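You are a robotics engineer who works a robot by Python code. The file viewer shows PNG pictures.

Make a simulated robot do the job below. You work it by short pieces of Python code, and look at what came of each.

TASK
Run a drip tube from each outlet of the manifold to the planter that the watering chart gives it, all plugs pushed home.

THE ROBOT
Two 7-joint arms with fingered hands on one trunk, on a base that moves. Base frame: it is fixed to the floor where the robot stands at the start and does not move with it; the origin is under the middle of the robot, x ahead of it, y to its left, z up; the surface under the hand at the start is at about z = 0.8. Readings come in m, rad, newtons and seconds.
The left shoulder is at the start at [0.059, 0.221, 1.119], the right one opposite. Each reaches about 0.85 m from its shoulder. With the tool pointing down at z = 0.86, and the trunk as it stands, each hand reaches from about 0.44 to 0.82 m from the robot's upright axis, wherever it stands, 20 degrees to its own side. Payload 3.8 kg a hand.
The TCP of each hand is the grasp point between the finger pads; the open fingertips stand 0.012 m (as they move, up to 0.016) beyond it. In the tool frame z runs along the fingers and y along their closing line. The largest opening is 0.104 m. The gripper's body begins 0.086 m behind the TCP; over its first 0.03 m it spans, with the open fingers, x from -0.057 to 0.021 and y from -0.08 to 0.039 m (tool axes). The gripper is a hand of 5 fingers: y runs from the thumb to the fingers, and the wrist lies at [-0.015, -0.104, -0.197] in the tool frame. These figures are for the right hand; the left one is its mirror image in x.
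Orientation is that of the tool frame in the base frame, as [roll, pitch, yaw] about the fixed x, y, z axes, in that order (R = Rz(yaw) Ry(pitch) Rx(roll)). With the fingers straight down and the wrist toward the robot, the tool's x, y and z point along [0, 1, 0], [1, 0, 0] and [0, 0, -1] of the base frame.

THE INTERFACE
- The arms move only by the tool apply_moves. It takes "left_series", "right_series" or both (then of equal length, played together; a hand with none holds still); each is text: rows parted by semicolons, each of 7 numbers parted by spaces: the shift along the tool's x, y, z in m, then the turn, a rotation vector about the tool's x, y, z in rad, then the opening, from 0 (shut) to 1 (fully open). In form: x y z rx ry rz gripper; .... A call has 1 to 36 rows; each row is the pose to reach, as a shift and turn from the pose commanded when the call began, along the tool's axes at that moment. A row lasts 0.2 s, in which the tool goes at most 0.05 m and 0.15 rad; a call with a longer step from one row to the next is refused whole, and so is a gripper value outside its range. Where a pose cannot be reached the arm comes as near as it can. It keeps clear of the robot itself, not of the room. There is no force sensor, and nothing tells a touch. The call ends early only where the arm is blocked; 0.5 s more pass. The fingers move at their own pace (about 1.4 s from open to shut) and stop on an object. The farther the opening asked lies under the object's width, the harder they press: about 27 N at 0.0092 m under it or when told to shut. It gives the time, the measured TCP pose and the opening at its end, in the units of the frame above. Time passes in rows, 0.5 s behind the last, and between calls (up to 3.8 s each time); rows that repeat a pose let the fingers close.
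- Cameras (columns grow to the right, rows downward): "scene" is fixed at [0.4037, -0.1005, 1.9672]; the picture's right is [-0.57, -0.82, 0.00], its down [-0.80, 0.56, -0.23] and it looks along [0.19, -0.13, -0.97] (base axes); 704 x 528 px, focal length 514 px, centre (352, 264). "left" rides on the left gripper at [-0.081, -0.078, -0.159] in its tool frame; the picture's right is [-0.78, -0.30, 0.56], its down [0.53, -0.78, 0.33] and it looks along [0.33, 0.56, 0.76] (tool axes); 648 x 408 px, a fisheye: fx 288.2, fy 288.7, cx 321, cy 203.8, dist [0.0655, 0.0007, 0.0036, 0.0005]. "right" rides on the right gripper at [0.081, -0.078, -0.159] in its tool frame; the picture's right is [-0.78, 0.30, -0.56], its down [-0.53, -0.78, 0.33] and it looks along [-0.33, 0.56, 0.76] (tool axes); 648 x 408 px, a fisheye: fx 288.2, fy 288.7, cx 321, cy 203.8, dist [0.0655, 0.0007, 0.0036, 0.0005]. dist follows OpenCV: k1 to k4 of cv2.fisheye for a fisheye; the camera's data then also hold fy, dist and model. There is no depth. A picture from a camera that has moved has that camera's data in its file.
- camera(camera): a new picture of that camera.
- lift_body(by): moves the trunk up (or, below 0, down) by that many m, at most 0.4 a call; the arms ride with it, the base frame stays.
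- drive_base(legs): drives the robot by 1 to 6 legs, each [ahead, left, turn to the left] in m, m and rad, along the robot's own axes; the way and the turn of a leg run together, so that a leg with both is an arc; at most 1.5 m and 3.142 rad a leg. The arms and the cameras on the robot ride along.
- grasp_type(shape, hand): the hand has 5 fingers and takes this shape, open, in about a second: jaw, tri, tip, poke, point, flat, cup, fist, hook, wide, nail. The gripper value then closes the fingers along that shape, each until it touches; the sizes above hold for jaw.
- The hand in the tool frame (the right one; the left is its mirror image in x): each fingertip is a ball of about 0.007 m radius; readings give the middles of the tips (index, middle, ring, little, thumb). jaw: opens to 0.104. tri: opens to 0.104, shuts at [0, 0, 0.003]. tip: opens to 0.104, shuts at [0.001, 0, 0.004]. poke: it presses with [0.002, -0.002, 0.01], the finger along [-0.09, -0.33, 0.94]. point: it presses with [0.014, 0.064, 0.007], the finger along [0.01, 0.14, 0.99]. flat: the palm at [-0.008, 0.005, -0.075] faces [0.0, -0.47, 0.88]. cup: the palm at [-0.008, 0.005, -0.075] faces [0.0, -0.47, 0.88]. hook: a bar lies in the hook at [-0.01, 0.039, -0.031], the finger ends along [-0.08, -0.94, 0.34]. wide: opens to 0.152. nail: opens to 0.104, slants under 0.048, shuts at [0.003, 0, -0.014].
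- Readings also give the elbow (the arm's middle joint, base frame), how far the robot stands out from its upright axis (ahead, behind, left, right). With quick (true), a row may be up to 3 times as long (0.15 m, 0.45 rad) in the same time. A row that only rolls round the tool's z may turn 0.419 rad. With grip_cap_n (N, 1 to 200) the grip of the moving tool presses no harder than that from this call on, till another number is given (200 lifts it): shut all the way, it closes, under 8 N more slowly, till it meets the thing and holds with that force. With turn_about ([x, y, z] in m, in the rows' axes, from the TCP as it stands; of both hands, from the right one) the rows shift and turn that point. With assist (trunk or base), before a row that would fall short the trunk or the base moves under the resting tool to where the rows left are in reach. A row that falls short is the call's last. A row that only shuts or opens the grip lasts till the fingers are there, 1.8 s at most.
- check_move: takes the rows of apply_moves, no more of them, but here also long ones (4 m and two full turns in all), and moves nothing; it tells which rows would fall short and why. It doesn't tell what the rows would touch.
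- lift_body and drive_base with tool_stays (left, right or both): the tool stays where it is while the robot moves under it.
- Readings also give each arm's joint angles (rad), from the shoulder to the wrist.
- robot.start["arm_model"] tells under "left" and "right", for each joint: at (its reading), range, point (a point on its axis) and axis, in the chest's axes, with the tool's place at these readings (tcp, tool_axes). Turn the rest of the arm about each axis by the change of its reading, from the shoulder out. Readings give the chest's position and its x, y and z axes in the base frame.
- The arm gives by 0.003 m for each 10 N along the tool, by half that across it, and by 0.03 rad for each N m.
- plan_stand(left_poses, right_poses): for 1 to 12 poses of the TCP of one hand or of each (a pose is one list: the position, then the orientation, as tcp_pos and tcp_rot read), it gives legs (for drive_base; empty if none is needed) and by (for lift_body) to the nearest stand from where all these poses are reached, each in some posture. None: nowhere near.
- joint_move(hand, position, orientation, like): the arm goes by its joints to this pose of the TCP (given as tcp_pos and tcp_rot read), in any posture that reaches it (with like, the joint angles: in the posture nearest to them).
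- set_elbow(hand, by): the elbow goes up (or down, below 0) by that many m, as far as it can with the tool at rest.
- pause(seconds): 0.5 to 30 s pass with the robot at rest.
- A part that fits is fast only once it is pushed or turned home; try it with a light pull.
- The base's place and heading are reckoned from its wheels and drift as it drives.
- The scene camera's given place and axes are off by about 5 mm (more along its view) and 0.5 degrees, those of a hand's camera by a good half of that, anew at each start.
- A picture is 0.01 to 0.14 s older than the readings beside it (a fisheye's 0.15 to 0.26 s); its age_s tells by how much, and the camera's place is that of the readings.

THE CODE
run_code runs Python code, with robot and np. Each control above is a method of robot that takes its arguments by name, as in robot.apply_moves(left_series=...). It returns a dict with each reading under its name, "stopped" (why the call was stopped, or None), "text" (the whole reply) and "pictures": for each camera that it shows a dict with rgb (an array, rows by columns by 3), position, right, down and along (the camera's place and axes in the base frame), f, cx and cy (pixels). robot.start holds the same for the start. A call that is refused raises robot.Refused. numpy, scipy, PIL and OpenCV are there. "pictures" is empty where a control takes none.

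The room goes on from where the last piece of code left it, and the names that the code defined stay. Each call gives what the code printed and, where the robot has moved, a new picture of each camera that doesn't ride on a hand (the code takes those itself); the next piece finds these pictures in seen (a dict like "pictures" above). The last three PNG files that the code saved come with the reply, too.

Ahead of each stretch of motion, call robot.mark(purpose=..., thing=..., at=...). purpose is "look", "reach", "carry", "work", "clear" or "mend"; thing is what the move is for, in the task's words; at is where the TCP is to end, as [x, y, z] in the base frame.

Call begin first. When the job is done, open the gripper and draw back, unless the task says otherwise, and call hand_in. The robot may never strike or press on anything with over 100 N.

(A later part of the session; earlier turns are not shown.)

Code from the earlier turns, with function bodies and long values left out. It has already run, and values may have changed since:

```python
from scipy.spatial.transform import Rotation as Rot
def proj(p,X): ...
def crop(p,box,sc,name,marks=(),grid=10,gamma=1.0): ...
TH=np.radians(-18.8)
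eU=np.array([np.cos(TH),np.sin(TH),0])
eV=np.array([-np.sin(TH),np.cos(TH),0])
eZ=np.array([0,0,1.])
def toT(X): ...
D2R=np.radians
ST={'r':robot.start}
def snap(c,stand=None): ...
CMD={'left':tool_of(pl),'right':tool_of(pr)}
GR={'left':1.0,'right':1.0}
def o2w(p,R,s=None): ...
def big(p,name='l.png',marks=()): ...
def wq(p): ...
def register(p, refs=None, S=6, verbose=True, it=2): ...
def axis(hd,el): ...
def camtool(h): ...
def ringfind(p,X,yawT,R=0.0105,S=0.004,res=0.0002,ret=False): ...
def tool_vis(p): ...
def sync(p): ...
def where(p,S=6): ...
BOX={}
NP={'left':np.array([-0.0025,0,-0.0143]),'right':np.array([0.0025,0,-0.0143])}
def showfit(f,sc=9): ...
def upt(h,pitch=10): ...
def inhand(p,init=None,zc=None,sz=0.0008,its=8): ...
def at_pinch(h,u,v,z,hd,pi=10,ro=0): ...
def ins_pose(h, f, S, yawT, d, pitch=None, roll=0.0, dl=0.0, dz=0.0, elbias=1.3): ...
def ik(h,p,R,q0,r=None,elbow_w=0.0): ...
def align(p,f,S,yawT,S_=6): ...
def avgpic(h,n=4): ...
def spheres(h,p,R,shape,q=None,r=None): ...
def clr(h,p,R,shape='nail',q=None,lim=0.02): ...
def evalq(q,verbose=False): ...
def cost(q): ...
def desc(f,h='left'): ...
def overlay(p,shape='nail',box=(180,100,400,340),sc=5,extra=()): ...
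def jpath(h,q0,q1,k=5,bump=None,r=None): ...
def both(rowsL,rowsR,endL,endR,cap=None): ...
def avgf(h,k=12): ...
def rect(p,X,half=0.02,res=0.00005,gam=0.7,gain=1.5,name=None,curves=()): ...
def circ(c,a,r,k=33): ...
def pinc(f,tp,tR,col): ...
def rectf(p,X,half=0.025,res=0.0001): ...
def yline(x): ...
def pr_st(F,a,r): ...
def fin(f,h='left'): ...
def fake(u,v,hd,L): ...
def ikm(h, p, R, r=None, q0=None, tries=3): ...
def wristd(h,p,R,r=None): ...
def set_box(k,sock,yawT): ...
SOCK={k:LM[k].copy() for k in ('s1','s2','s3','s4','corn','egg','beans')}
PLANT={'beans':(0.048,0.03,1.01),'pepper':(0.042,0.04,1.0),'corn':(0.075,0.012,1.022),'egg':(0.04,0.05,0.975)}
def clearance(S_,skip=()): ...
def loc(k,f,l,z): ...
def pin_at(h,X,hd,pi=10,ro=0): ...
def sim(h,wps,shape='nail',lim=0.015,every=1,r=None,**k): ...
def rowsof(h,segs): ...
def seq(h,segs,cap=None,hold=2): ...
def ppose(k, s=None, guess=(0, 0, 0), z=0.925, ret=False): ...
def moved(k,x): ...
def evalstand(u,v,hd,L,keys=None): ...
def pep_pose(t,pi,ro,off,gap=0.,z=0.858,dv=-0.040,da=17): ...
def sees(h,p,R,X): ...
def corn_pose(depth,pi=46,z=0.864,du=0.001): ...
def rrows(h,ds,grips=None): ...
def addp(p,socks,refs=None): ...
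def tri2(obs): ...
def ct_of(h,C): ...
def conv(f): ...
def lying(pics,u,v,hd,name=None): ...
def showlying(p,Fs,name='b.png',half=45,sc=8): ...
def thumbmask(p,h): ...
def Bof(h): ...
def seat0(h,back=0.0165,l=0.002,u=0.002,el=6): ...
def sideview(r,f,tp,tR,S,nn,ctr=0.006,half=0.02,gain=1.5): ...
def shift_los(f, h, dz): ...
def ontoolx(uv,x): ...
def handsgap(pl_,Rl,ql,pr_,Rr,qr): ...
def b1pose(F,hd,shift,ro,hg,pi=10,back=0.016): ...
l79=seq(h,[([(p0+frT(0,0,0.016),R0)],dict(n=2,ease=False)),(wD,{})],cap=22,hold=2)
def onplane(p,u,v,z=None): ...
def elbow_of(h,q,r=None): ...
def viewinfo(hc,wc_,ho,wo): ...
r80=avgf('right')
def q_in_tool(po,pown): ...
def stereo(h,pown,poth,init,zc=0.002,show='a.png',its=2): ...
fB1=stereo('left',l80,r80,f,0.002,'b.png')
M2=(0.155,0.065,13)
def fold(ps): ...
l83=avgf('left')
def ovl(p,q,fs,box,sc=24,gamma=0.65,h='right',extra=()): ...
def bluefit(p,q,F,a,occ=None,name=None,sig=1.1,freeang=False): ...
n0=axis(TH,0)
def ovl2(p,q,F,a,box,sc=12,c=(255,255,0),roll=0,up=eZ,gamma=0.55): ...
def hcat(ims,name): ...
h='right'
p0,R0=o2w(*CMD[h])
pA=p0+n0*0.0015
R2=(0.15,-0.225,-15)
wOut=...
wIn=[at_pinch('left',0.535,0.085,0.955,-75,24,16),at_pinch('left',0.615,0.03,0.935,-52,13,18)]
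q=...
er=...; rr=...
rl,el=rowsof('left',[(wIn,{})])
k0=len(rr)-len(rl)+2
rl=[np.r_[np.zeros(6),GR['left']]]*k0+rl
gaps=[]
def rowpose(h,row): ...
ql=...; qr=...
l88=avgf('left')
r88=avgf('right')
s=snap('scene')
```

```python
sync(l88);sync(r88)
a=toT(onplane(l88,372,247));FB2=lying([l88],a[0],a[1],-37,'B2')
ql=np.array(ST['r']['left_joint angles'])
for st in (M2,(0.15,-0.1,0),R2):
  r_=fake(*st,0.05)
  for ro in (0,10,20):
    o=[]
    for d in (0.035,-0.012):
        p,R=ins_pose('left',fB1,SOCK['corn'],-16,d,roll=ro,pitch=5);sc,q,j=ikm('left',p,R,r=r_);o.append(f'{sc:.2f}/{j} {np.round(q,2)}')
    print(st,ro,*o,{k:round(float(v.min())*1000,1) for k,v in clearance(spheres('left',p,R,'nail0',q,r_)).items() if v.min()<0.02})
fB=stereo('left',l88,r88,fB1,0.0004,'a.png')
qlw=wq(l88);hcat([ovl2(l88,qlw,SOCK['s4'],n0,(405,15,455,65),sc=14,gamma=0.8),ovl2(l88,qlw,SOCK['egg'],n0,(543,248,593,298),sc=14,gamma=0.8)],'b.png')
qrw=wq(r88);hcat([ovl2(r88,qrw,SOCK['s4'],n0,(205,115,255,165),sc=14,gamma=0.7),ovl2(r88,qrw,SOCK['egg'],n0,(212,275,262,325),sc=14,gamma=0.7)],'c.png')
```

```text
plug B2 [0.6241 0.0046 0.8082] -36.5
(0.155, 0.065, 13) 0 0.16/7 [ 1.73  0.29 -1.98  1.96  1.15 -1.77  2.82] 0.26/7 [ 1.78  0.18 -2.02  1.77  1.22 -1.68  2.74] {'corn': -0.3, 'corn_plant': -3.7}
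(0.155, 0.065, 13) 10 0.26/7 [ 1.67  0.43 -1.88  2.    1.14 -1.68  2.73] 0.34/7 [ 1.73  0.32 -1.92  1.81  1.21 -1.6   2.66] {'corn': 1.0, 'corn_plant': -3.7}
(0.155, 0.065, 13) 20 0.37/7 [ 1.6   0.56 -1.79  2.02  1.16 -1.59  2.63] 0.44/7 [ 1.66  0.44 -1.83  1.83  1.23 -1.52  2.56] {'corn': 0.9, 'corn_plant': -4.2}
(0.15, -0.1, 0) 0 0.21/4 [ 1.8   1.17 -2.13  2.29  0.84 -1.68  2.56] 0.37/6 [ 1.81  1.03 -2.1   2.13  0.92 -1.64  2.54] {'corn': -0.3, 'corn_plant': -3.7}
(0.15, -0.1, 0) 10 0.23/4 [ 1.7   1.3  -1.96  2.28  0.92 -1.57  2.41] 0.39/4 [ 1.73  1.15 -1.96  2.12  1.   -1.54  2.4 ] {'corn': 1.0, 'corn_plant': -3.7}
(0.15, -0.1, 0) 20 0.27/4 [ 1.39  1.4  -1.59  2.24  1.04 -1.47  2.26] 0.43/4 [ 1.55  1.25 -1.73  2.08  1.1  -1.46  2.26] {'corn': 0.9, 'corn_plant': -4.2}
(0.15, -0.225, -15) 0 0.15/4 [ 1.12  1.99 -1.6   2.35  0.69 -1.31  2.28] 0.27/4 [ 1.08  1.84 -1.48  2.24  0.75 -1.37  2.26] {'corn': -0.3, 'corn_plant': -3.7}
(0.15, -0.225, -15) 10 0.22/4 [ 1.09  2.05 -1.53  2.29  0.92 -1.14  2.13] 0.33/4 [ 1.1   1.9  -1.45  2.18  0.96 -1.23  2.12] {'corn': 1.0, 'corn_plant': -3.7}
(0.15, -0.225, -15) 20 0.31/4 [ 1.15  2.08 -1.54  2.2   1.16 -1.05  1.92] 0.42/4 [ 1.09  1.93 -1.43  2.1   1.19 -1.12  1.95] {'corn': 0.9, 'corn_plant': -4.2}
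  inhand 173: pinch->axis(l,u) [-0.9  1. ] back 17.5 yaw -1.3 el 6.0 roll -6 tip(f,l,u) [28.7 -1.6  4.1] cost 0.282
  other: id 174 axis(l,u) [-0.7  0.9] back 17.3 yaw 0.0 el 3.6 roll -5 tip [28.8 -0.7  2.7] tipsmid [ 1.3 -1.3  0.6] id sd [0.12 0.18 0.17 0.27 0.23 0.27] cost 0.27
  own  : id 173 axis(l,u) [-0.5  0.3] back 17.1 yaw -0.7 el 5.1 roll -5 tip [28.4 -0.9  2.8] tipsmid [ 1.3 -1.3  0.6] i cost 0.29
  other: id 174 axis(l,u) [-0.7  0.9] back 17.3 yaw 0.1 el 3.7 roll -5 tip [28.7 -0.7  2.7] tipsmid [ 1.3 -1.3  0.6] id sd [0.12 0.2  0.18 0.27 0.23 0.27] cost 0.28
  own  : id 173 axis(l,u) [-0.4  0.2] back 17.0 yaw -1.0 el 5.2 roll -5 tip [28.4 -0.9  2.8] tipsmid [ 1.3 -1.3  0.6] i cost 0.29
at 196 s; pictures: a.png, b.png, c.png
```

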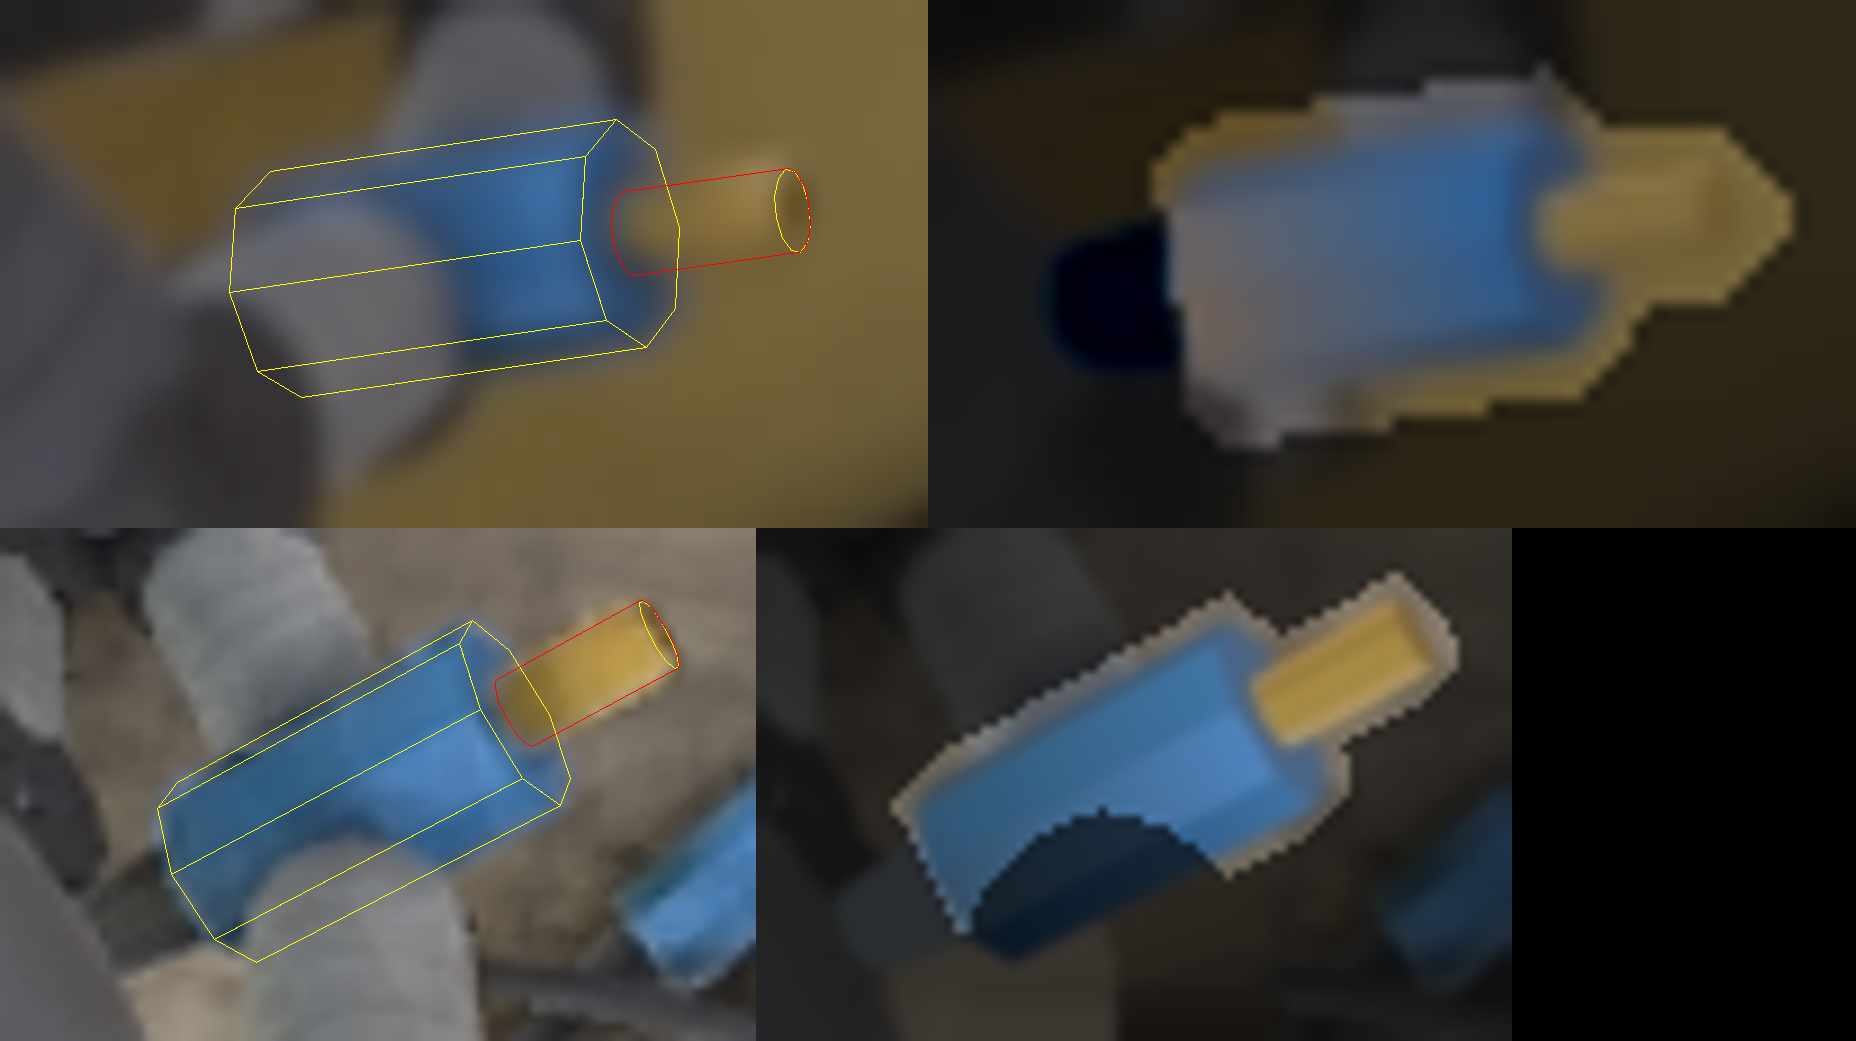

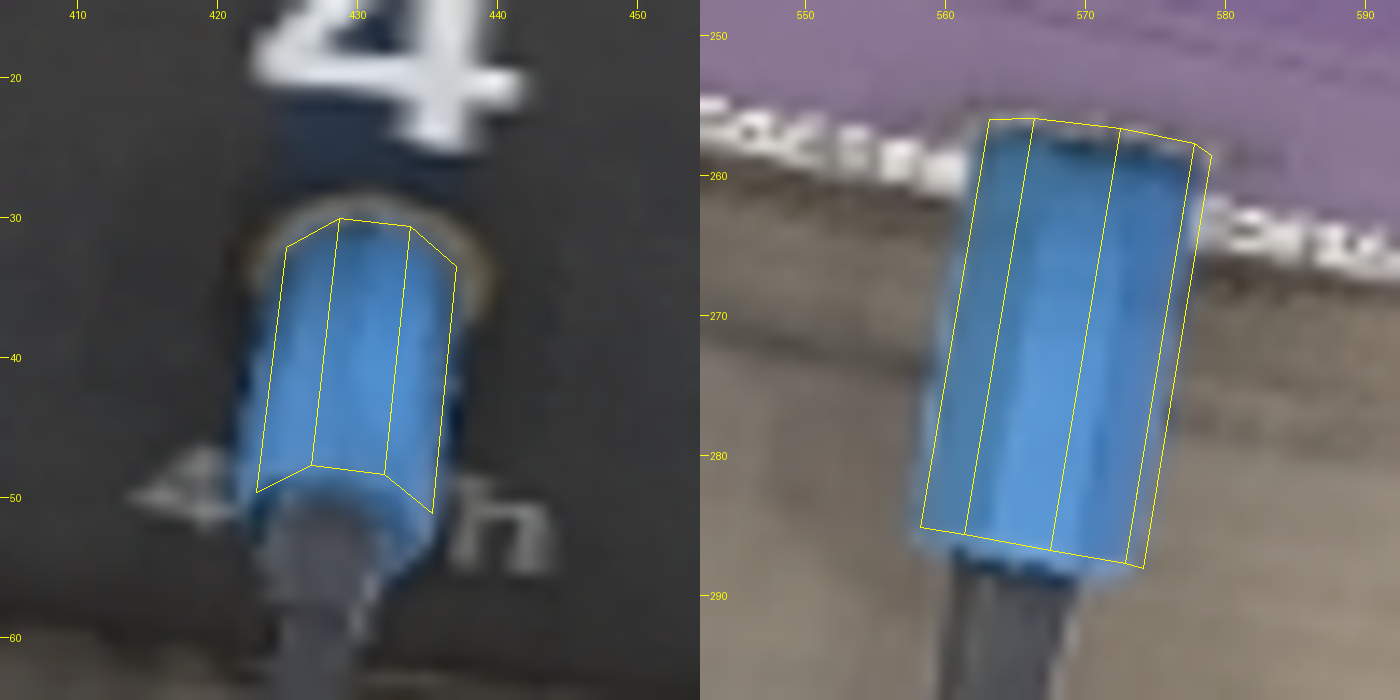

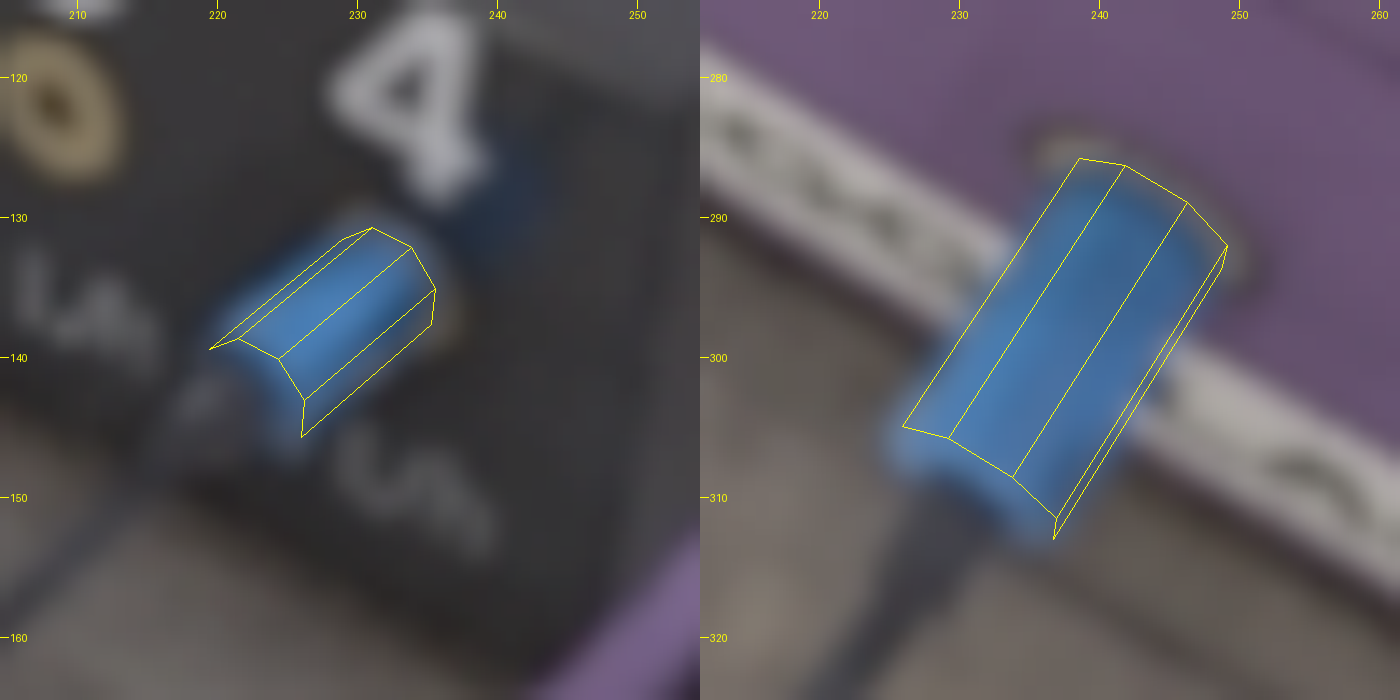

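```python
q79,q83,q88=wq(l79),wq(l83),wq(l88)
for nm,obs in (('rear tall',[(q79,373,48),(q83,266,11),(q88,158,24)]),('rear tall b',[(q79,373,48),(q83,224,14),(q88,14,130)]),('front tall',[(q79,386,85),(q83,224,14),(q88,14,130)]),('front tall b',[(q79,386,85),(q83,266,11),(q88,158,24)]),('low',[(q79,367,149),(q83,232,142),(q88,105,189)])):
    X=tri2(obs);print(nm,np.round(toT(X),3),[np.round(proj(q,X)-[u,v],1) for q,u,v in obs])
h='left'
hov=ins_pose(h,fB,SOCK['corn'],-16,0.016,roll=13,pitch=5)
wC=[at_pinch(h,0.535,0.075,0.925,-48,10,20),at_pinch(h,0.505,0.15,0.895,-34,8,18),at_pinch(h,0.525,0.203,0.868,-20,6,14),hov]
sim(h,wC,shape='nail0',lim=0.025,vmax=0.03)
p,R=ins_pose(h,fB,SOCK['corn'],-16,-0.014,roll=13,pitch=5);print(toT(p+R@camtool(h)['position']))
for w in [at_pinch('right',0.50,-0.27,0.90,125,22,-20),at_pinch('right',0.55,-0.20,0.92,110,25,-20),at_pinch('right',0.56,-0.15,0.93,105,30,-15)]:
    X=SOCK['corn'];C=w[0]+w[1]@camtool('right')['position'];q,e=ik('right',*w,np.array(ST['r']['right_joint angles']));print(sees('right',*w,X),np.round(proj(camtool('right'),w[1].T@(X-w[0]))),np.round(toT(C),3),np.round(q,2),round(e,2),clr('right',*w,'nail',q,0.02))
```

```text
rear tall [0.72  0.137 1.021] [array([-0.4, -1.4]), array([0.4, 0.2]), array([0.1, 2.4])]
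rear tall b [0.644 0.178 1.067] [array([ 9. , 21.1]), array([ -9.1, -12.5]), array([ -0.1, -23.7])]
front tall [0.632 0.177 1.062] [array([ 2.2, -2.3]), array([-3.4,  3.4]), array([0.9, 0.4])]
front tall b [0.698 0.136 1.018] [array([ -3.9, -24.9]), array([ 8.1, 12.6]), array([-9.8, 32.7])]
low [0.613 0.189 0.981] [array([-0.5, -0.4]), array([ 0.5, -0.1]), array([-0.1,  0.8])]
rows 11 every row is in reach
0 [0.595 0.034 0.935] [ 1.26  0.12 -1.3   1.72  0.79 -1.78  1.98] 0.0 {'corn': (17.8, 9)}
1 [0.574 0.044 0.933] [ 1.23  0.16 -1.3   1.81  0.8  -1.82  2.02] 0.0 {'corn': (16.4, 9)}
2 [0.553 0.057 0.93 ] [ 1.21  0.21 -1.3   1.91  0.81 -1.86  2.07] 0.0 {'corn': (15.9, 2)}
3 [0.535 0.075 0.925] [ 1.18  0.27 -1.3   1.99  0.82 -1.89  2.1 ] 0.0 {'corn': (3.1, 2)}
4 [0.521 0.098 0.917] [ 1.15  0.34 -1.3   2.07  0.8  -1.93  2.18] 0.0 {'corn': (16.6, 2)}
5 [0.509 0.126 0.906] [ 1.11  0.42 -1.31  2.14  0.78 -1.95  2.24] 0.0 {}
6 [0.505 0.153 0.893] [ 1.08  0.49 -1.31  2.17  0.76 -1.96  2.29] 0.0 {}
7 [0.511 0.184 0.88 ] [ 1.06  0.55 -1.31  2.16  0.73 -1.96  2.34] 0.0 {}
8 [0.522 0.202 0.869] [ 1.06  0.56 -1.31  2.11  0.72 -1.98  2.37] 0.0 {'corn_plant': (22.2, 20)}
9 [0.537 0.203 0.865] [ 1.07  0.51 -1.31  2.02  0.71 -1.99  2.4 ] 0.0 {'corn_plant': (12.5, 20)}
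10 [0.556 0.199 0.864] [ 1.08  0.45 -1.3   1.93  0.72 -2.    2.4 ] 0.0 {'corn_plant': (8.2, 20)}
[0.6383 0.1312 1.0312]
True [194.  65.] [ 0.387 -0.323  1.024] [ 1.78  2.29 -2.1   2.05  2.49 -0.85 -1.21] 0.0 {}
True [121. 106.] [ 0.43  -0.23   1.045] [ 1.74  2.2  -2.1   2.28  2.3  -0.39 -0.77] 0.0 {}
True [123. 138.] [ 0.452 -0.18   1.065] [ 1.4   2.02 -1.83  2.37  2.14 -0.16 -0.33] 0.0 {}
at 196 s; pictures: scene
```

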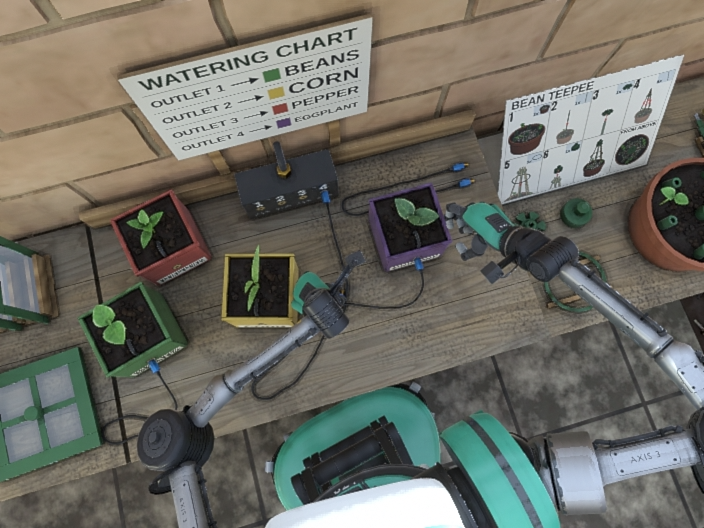

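```python
PLANT['corn']=(0.07,0.014,1.065)
hov=ins_pose('left',fB,SOCK['corn'],-16,0.016,roll=11,pitch=5)
wC=[at_pinch('left',0.528,0.068,0.927,-48,11,18),at_pinch('left',0.503,0.15,0.895,-34,9,16),at_pinch('left',0.525,0.203,0.868,-20,6,12),hov]
park=at_pinch('right',0.505,-0.27,0.905,122,22,-20)
rl,el=rowsof('left',[(wC,dict(vmax=0.03))]);rr,er=rowsof('right',[([at_pinch('right',0.56,-0.26,0.985,110,21,-14),park],dict(n=len(rl)))])
robot.mark(purpose='carry',thing='plug of the corn tube, to the corn planter',at=[float(x) for x in hov[0]])
l89,r89=both(rl+[rl[-1]]*3,rr,el,er)
l89=avgf('left');r89=avgf('right');l89['read']=r89['read']=ST['r'];where(l89);where(r89);big(l89,'l.png');big(r89,'r.png')
```

```text
pics 176 177 t 199.4 stopped None []
 qR [1.724, 2.293, -2.068, 2.082, 2.531, -0.771, -1.206] qL [1.295, 0.464, -1.513, 1.915, 0.878, -1.906, 2.52]
reg 178 n 142 dp [ 0.25 -1.06 -0.13 -1.28 -3.02  0.33] sd [0.3  0.29 0.14 1.08 0.89 0.72]
  seen tcpT [0.5575 0.1984 0.8504] off cmd (T,mm) [2.94 1.32 1.13] mrad(tool) [-1.2  1.1 -0.7]
reg 179 n 814 dp [ 0.94 -0.72  0.84  0.98  0.22  0.34] sd [0.11 0.15 0.13 0.42 0.32 0.22]
  seen tcpT [ 0.5082 -0.2635  0.8905] off cmd (T,mm) [ 0.67  1.3  -1.11] mrad(tool) [-2.8 -2.4 -2.6]
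at 199 s; pictures: scene, l.png, r.png
```

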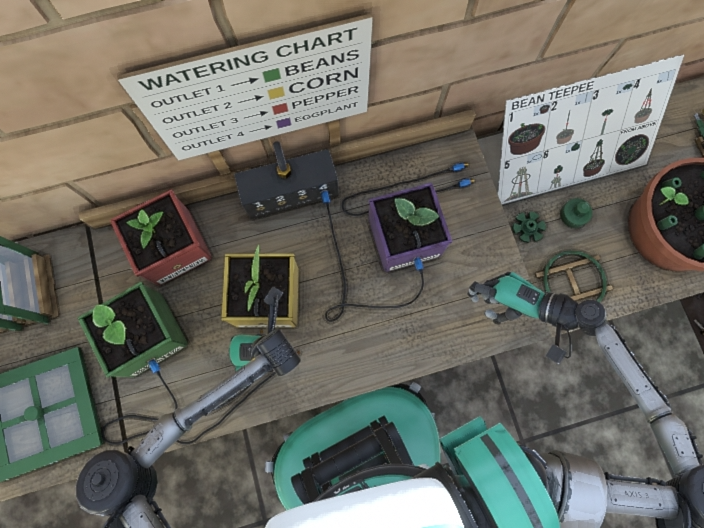

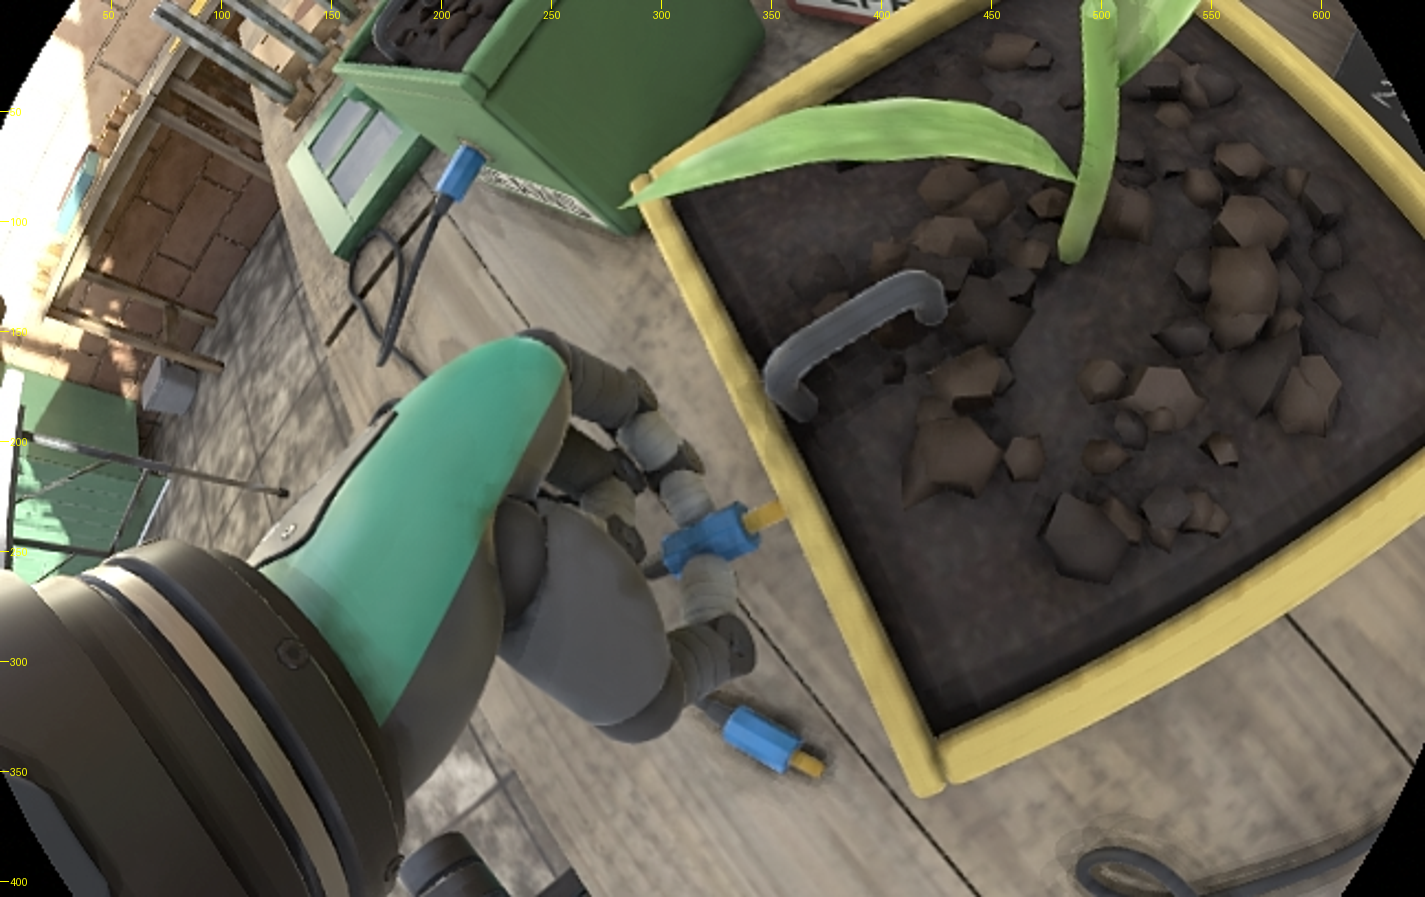

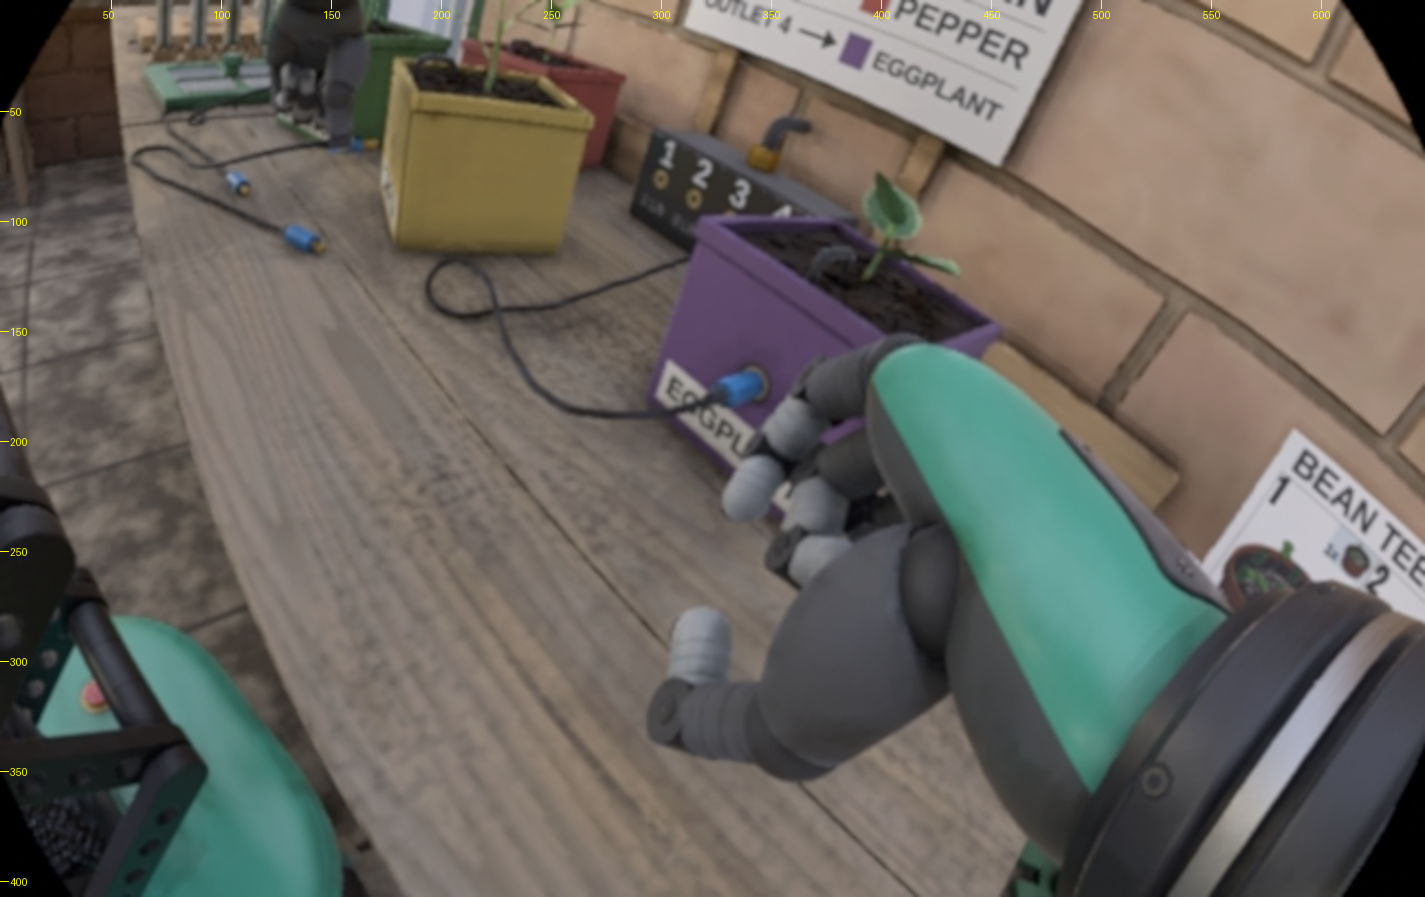

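```python
f=inhand(l89,fB,zc=NP['left']@upt('left')+0.0003,sz=0.0003);showfit(f).save('a.png')
e=align(l89,f,SOCK['corn'],-16);align(l89,fB,SOCK['corn'],-16)
tp,tR=tool_vis(l89);nC=axis(TH+D2R(-16),0)
qo=q_in_tool(r89,l89);qr=wq(r89)
ex=[(proj(qr,circ(SOCK['corn'],nC,0.0085)),(0,255,0)),(proj(qr,np.array([SOCK['corn'],SOCK['corn']-nC*0.05])),(0,255,0))]
ovl(r89,qo,[(fB,(255,255,0))],(140,50,190,82),sc=30,extra=ex).save('b.png')
c,y=BOX['corn'];lC=np.cross(eZ,nC);qlw=wq(l89)
crn=[c+nC*a*0.071+lC*b*0.071+eZ*0.126 for a,b in ((-1,-1),(-1,1),(1,1),(1,-1))]
crop(l89,(260,50,460,380),4,'c.png',marks=[proj(qlw,x) for x in crn]+[proj(qlw,crn[0]*t+crn[1]*(1-t)) for t in np.linspace(0,1,9)],gamma=0.9)
```

```text
inhand 178: pinch->axis(l,u) [-1.1  0.2] back 17.5 yaw -4.8 el 7.1 roll -8 tip(f,l,u) [28.6 -3.5  3.8] cost 0.238
reg 178 n 142 dp [ 0.26 -1.06 -0.13 -1.28 -3.03  0.34] sd [0.3  0.29 0.14 1.08 0.89 0.72]
  pin end (fwd,left,up) mm [-13.18  -0.27   2.61] yaw -3.3 el 2.7 | hand off cmd [2.47 2.08 1.13] [1.1 1.3 0.6]
reg 178 n 142 dp [ 0.26 -1.06 -0.13 -1.28 -3.03  0.34] sd [0.3  0.29 0.14 1.08 0.89 0.72]
  pin end (fwd,left,up) mm [-13.52   2.08   1.09] yaw 0.1 el 0.1 | hand off cmd [2.47 2.08 1.13] [1.1 1.3 0.6]
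at 199 s; pictures: a.png, b.png, c.png
```

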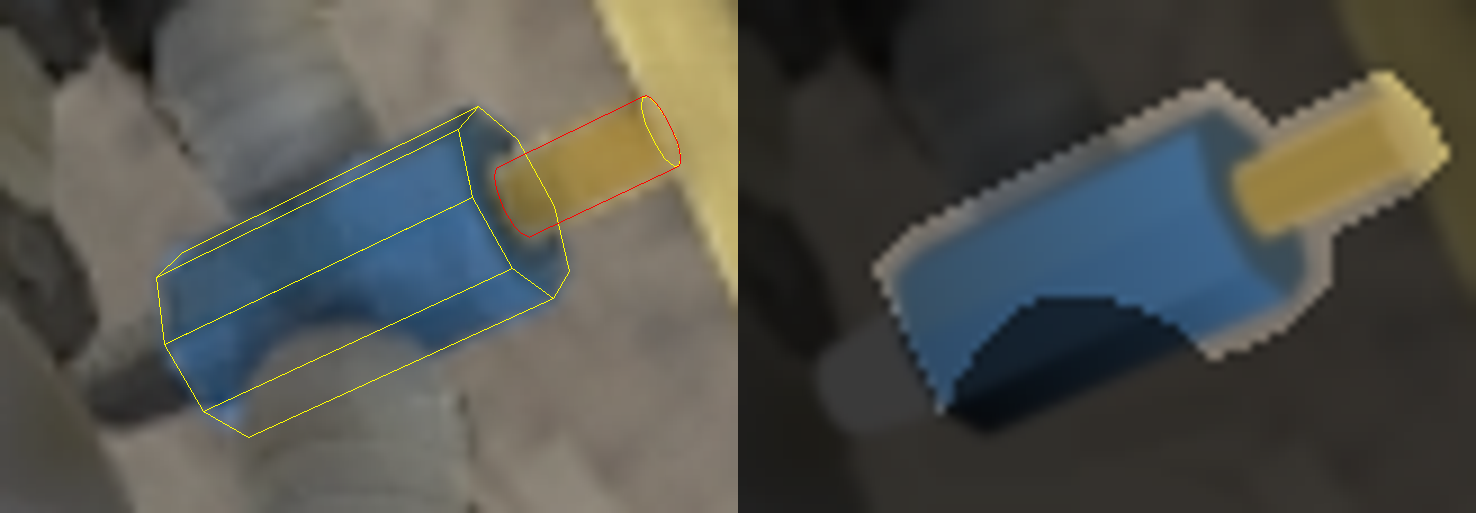

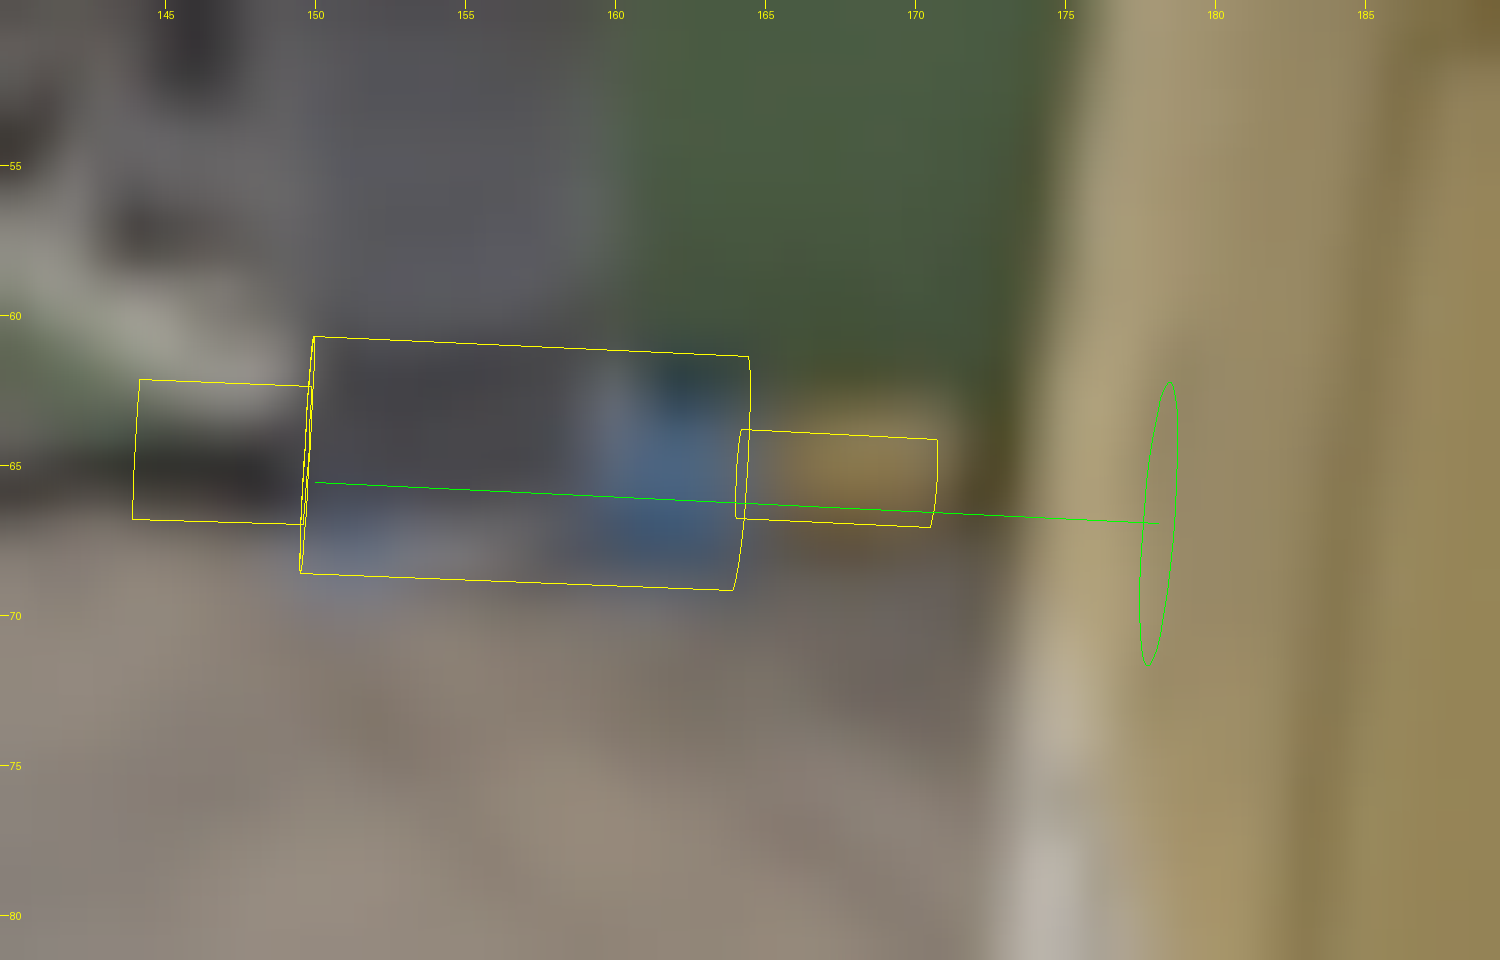

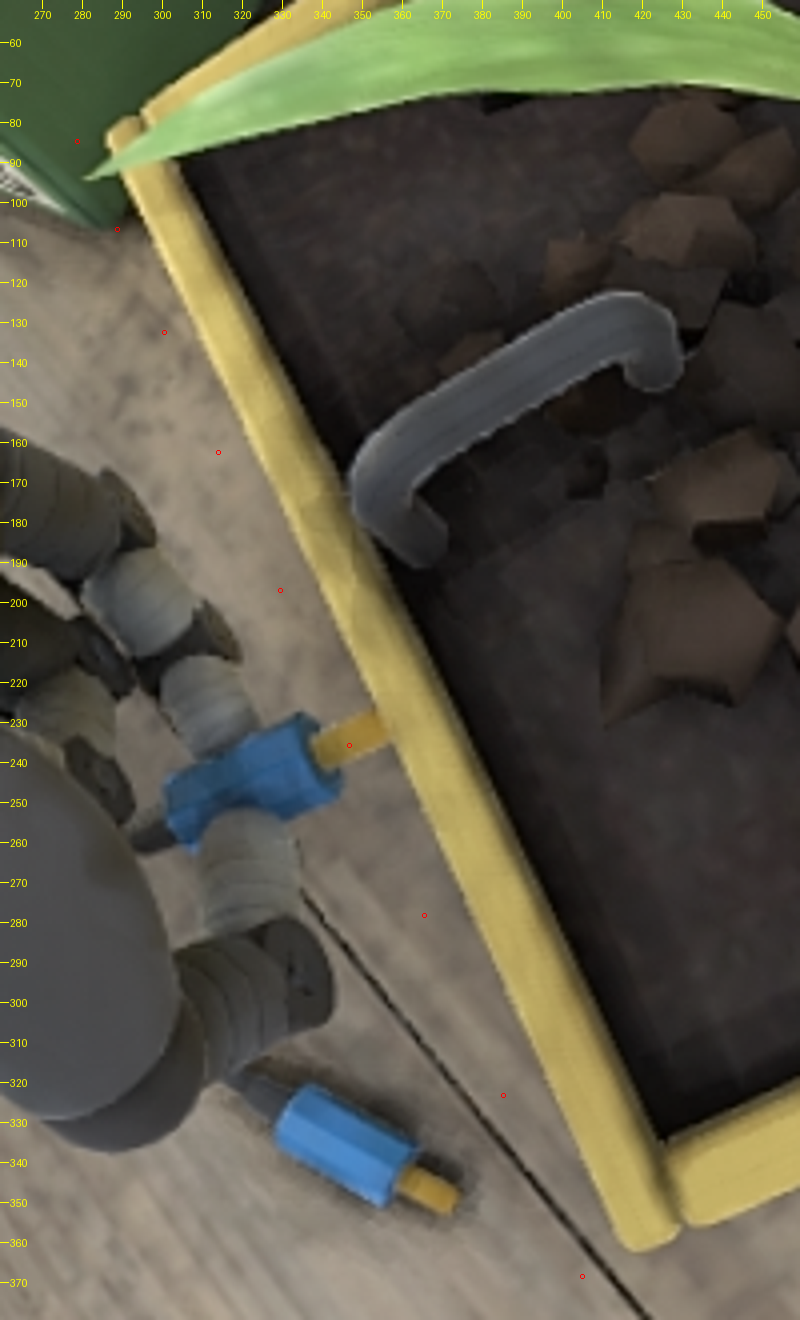

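```python
for k in ('s1','s2'): o=ringfind(r89,SOCK[k],0);print(k,round(o[1],2),np.round(toT(o[2]-SOCK[k])*1000,2))
for z in (0.92,0.924,0.928):
    A=onplane(l89,286.0,82.5,z);B=onplane(l89,415.5,363.5,z);m=(A+B)/2-SOCK['corn'];d=A-B
    print(z,'width',round(np.linalg.norm(d),4),'mid fwd,left',np.round([m@nC*1000,m@lC*1000],2),'yaw',round(np.degrees(np.arctan2(d@eV,d@eU))-90,2))
# rim height from the side view and the earlier view
print(toT(tri2([(qlw,415.5,363.5),(wq(r80),171.5,172.5),(wq(l83),337.5,197.5)])))
crop(r80,(150,145,200,190),16,'a.png',marks=[proj(wq(r80),onplane(l89,415.5,363.5,z)) for z in (0.916,0.92,0.924,0.928)])
```

```text
s1 0.87 [ 0.   -0.16  0.54]
s2 0.91 [ 0.   -0.13  0.4 ]
0.92 width 0.1494 mid fwd,left [-0.59  2.53] yaw -15.94
0.924 width 0.144 mid fwd,left [0.36 0.75] yaw -15.94
0.928 width 0.1386 mid fwd,left [ 1.31 -1.02] yaw -15.94
[0.5802 0.117  0.919 ]
at 199 s; pictures: a.png
```

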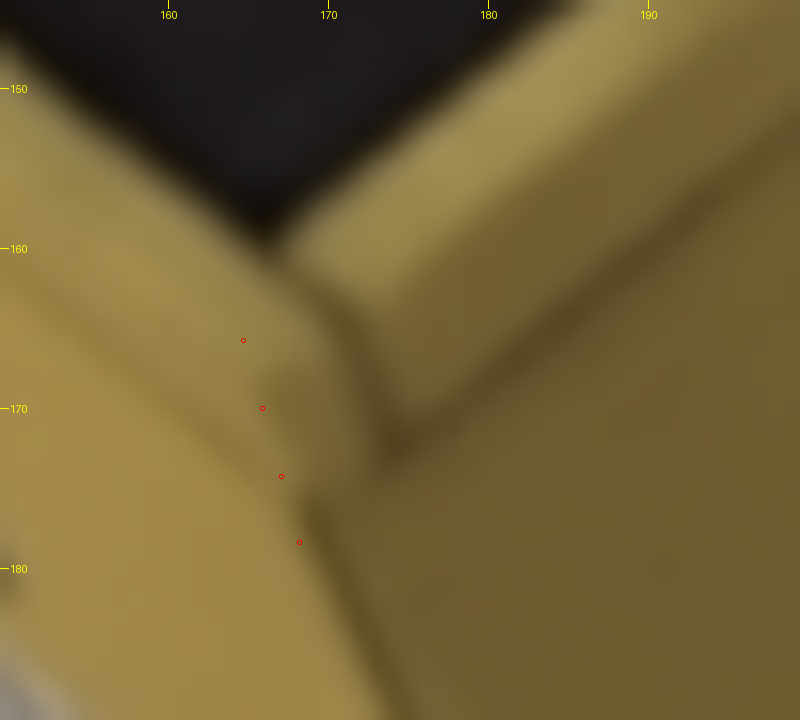

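```python
h='left';sync(l89);fK=shift_los(f,h,-0.0004);SC=SOCK['corn']-lC*0.0002
w=ins_pose(h,fK,SC,-16,0.004,roll=11,pitch=4.5);print(clr(h,*ins_pose(h,fK,SC,-16,-0.0125,roll=11,pitch=4.5),'nail0',None,0.02))
robot.mark(purpose='carry',thing='plug of the corn tube, to the corn socket',at=[float(x) for x in w[0]])
l90=seq(h,[([w],dict(n=2,ease=False))],hold=2);l90=avgf('left',6);r90=avgf('right');l90['read']=ST['r']
align(l90,fK,SC,-16);register(r90)
qo=q_in_tool(r90,l90);qr=wq(r90)
ex=[(proj(qr,circ(SOCK['corn'],nC,0.0085)),(0,255,0)),(proj(qr,np.array([SOCK['corn'],SOCK['corn']-nC*0.05])),(0,255,0))]
ovl(r90,qo,[(fK,(255,255,0))],(140,50,190,82),sc=30,extra=ex).save('b.png')
hcat([ovl2(p_,camtool(h),fK['F'],fK['a'],(290,215,365,275),sc=10,roll=fK['roll'],up=upt(h),gamma=0.8) for p_ in (l89,l90)],'a.png')
```

```text
{'corn': (-2.7, 16), 'corn_plant': (-0.6, 14)}
pic 180 rows 4 t 200.5 stopped None gap 0.0065 tips [-0.0043, 0.0104, -0.013] [-0.0033, -0.013, -0.0154] []
  q [1.288, 0.417, -1.499, 1.845, 0.894, -1.932, 2.555] elbowT [0.3869 0.4349 1.0671]
reg 181 n 124 dp [ 0.37 -1.52  0.02 -1.03 -1.33 -0.07] sd [0.34 0.26 0.15 0.95 1.   0.65]
  pin end (fwd,left,up) mm [-5.23 -0.56 -0.75] yaw 0.4 el 1.8 | hand off cmd [-1.17 -0.56 -0.88] [ 1.6 -4.3  0.6]
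reg 182 n 830 dp [ 0.85 -0.95  0.74 -0.13 -0.05  0.24] sd [0.11 0.15 0.13 0.42 0.32 0.22]
at 201 s; pictures: scene, b.png, a.png
```

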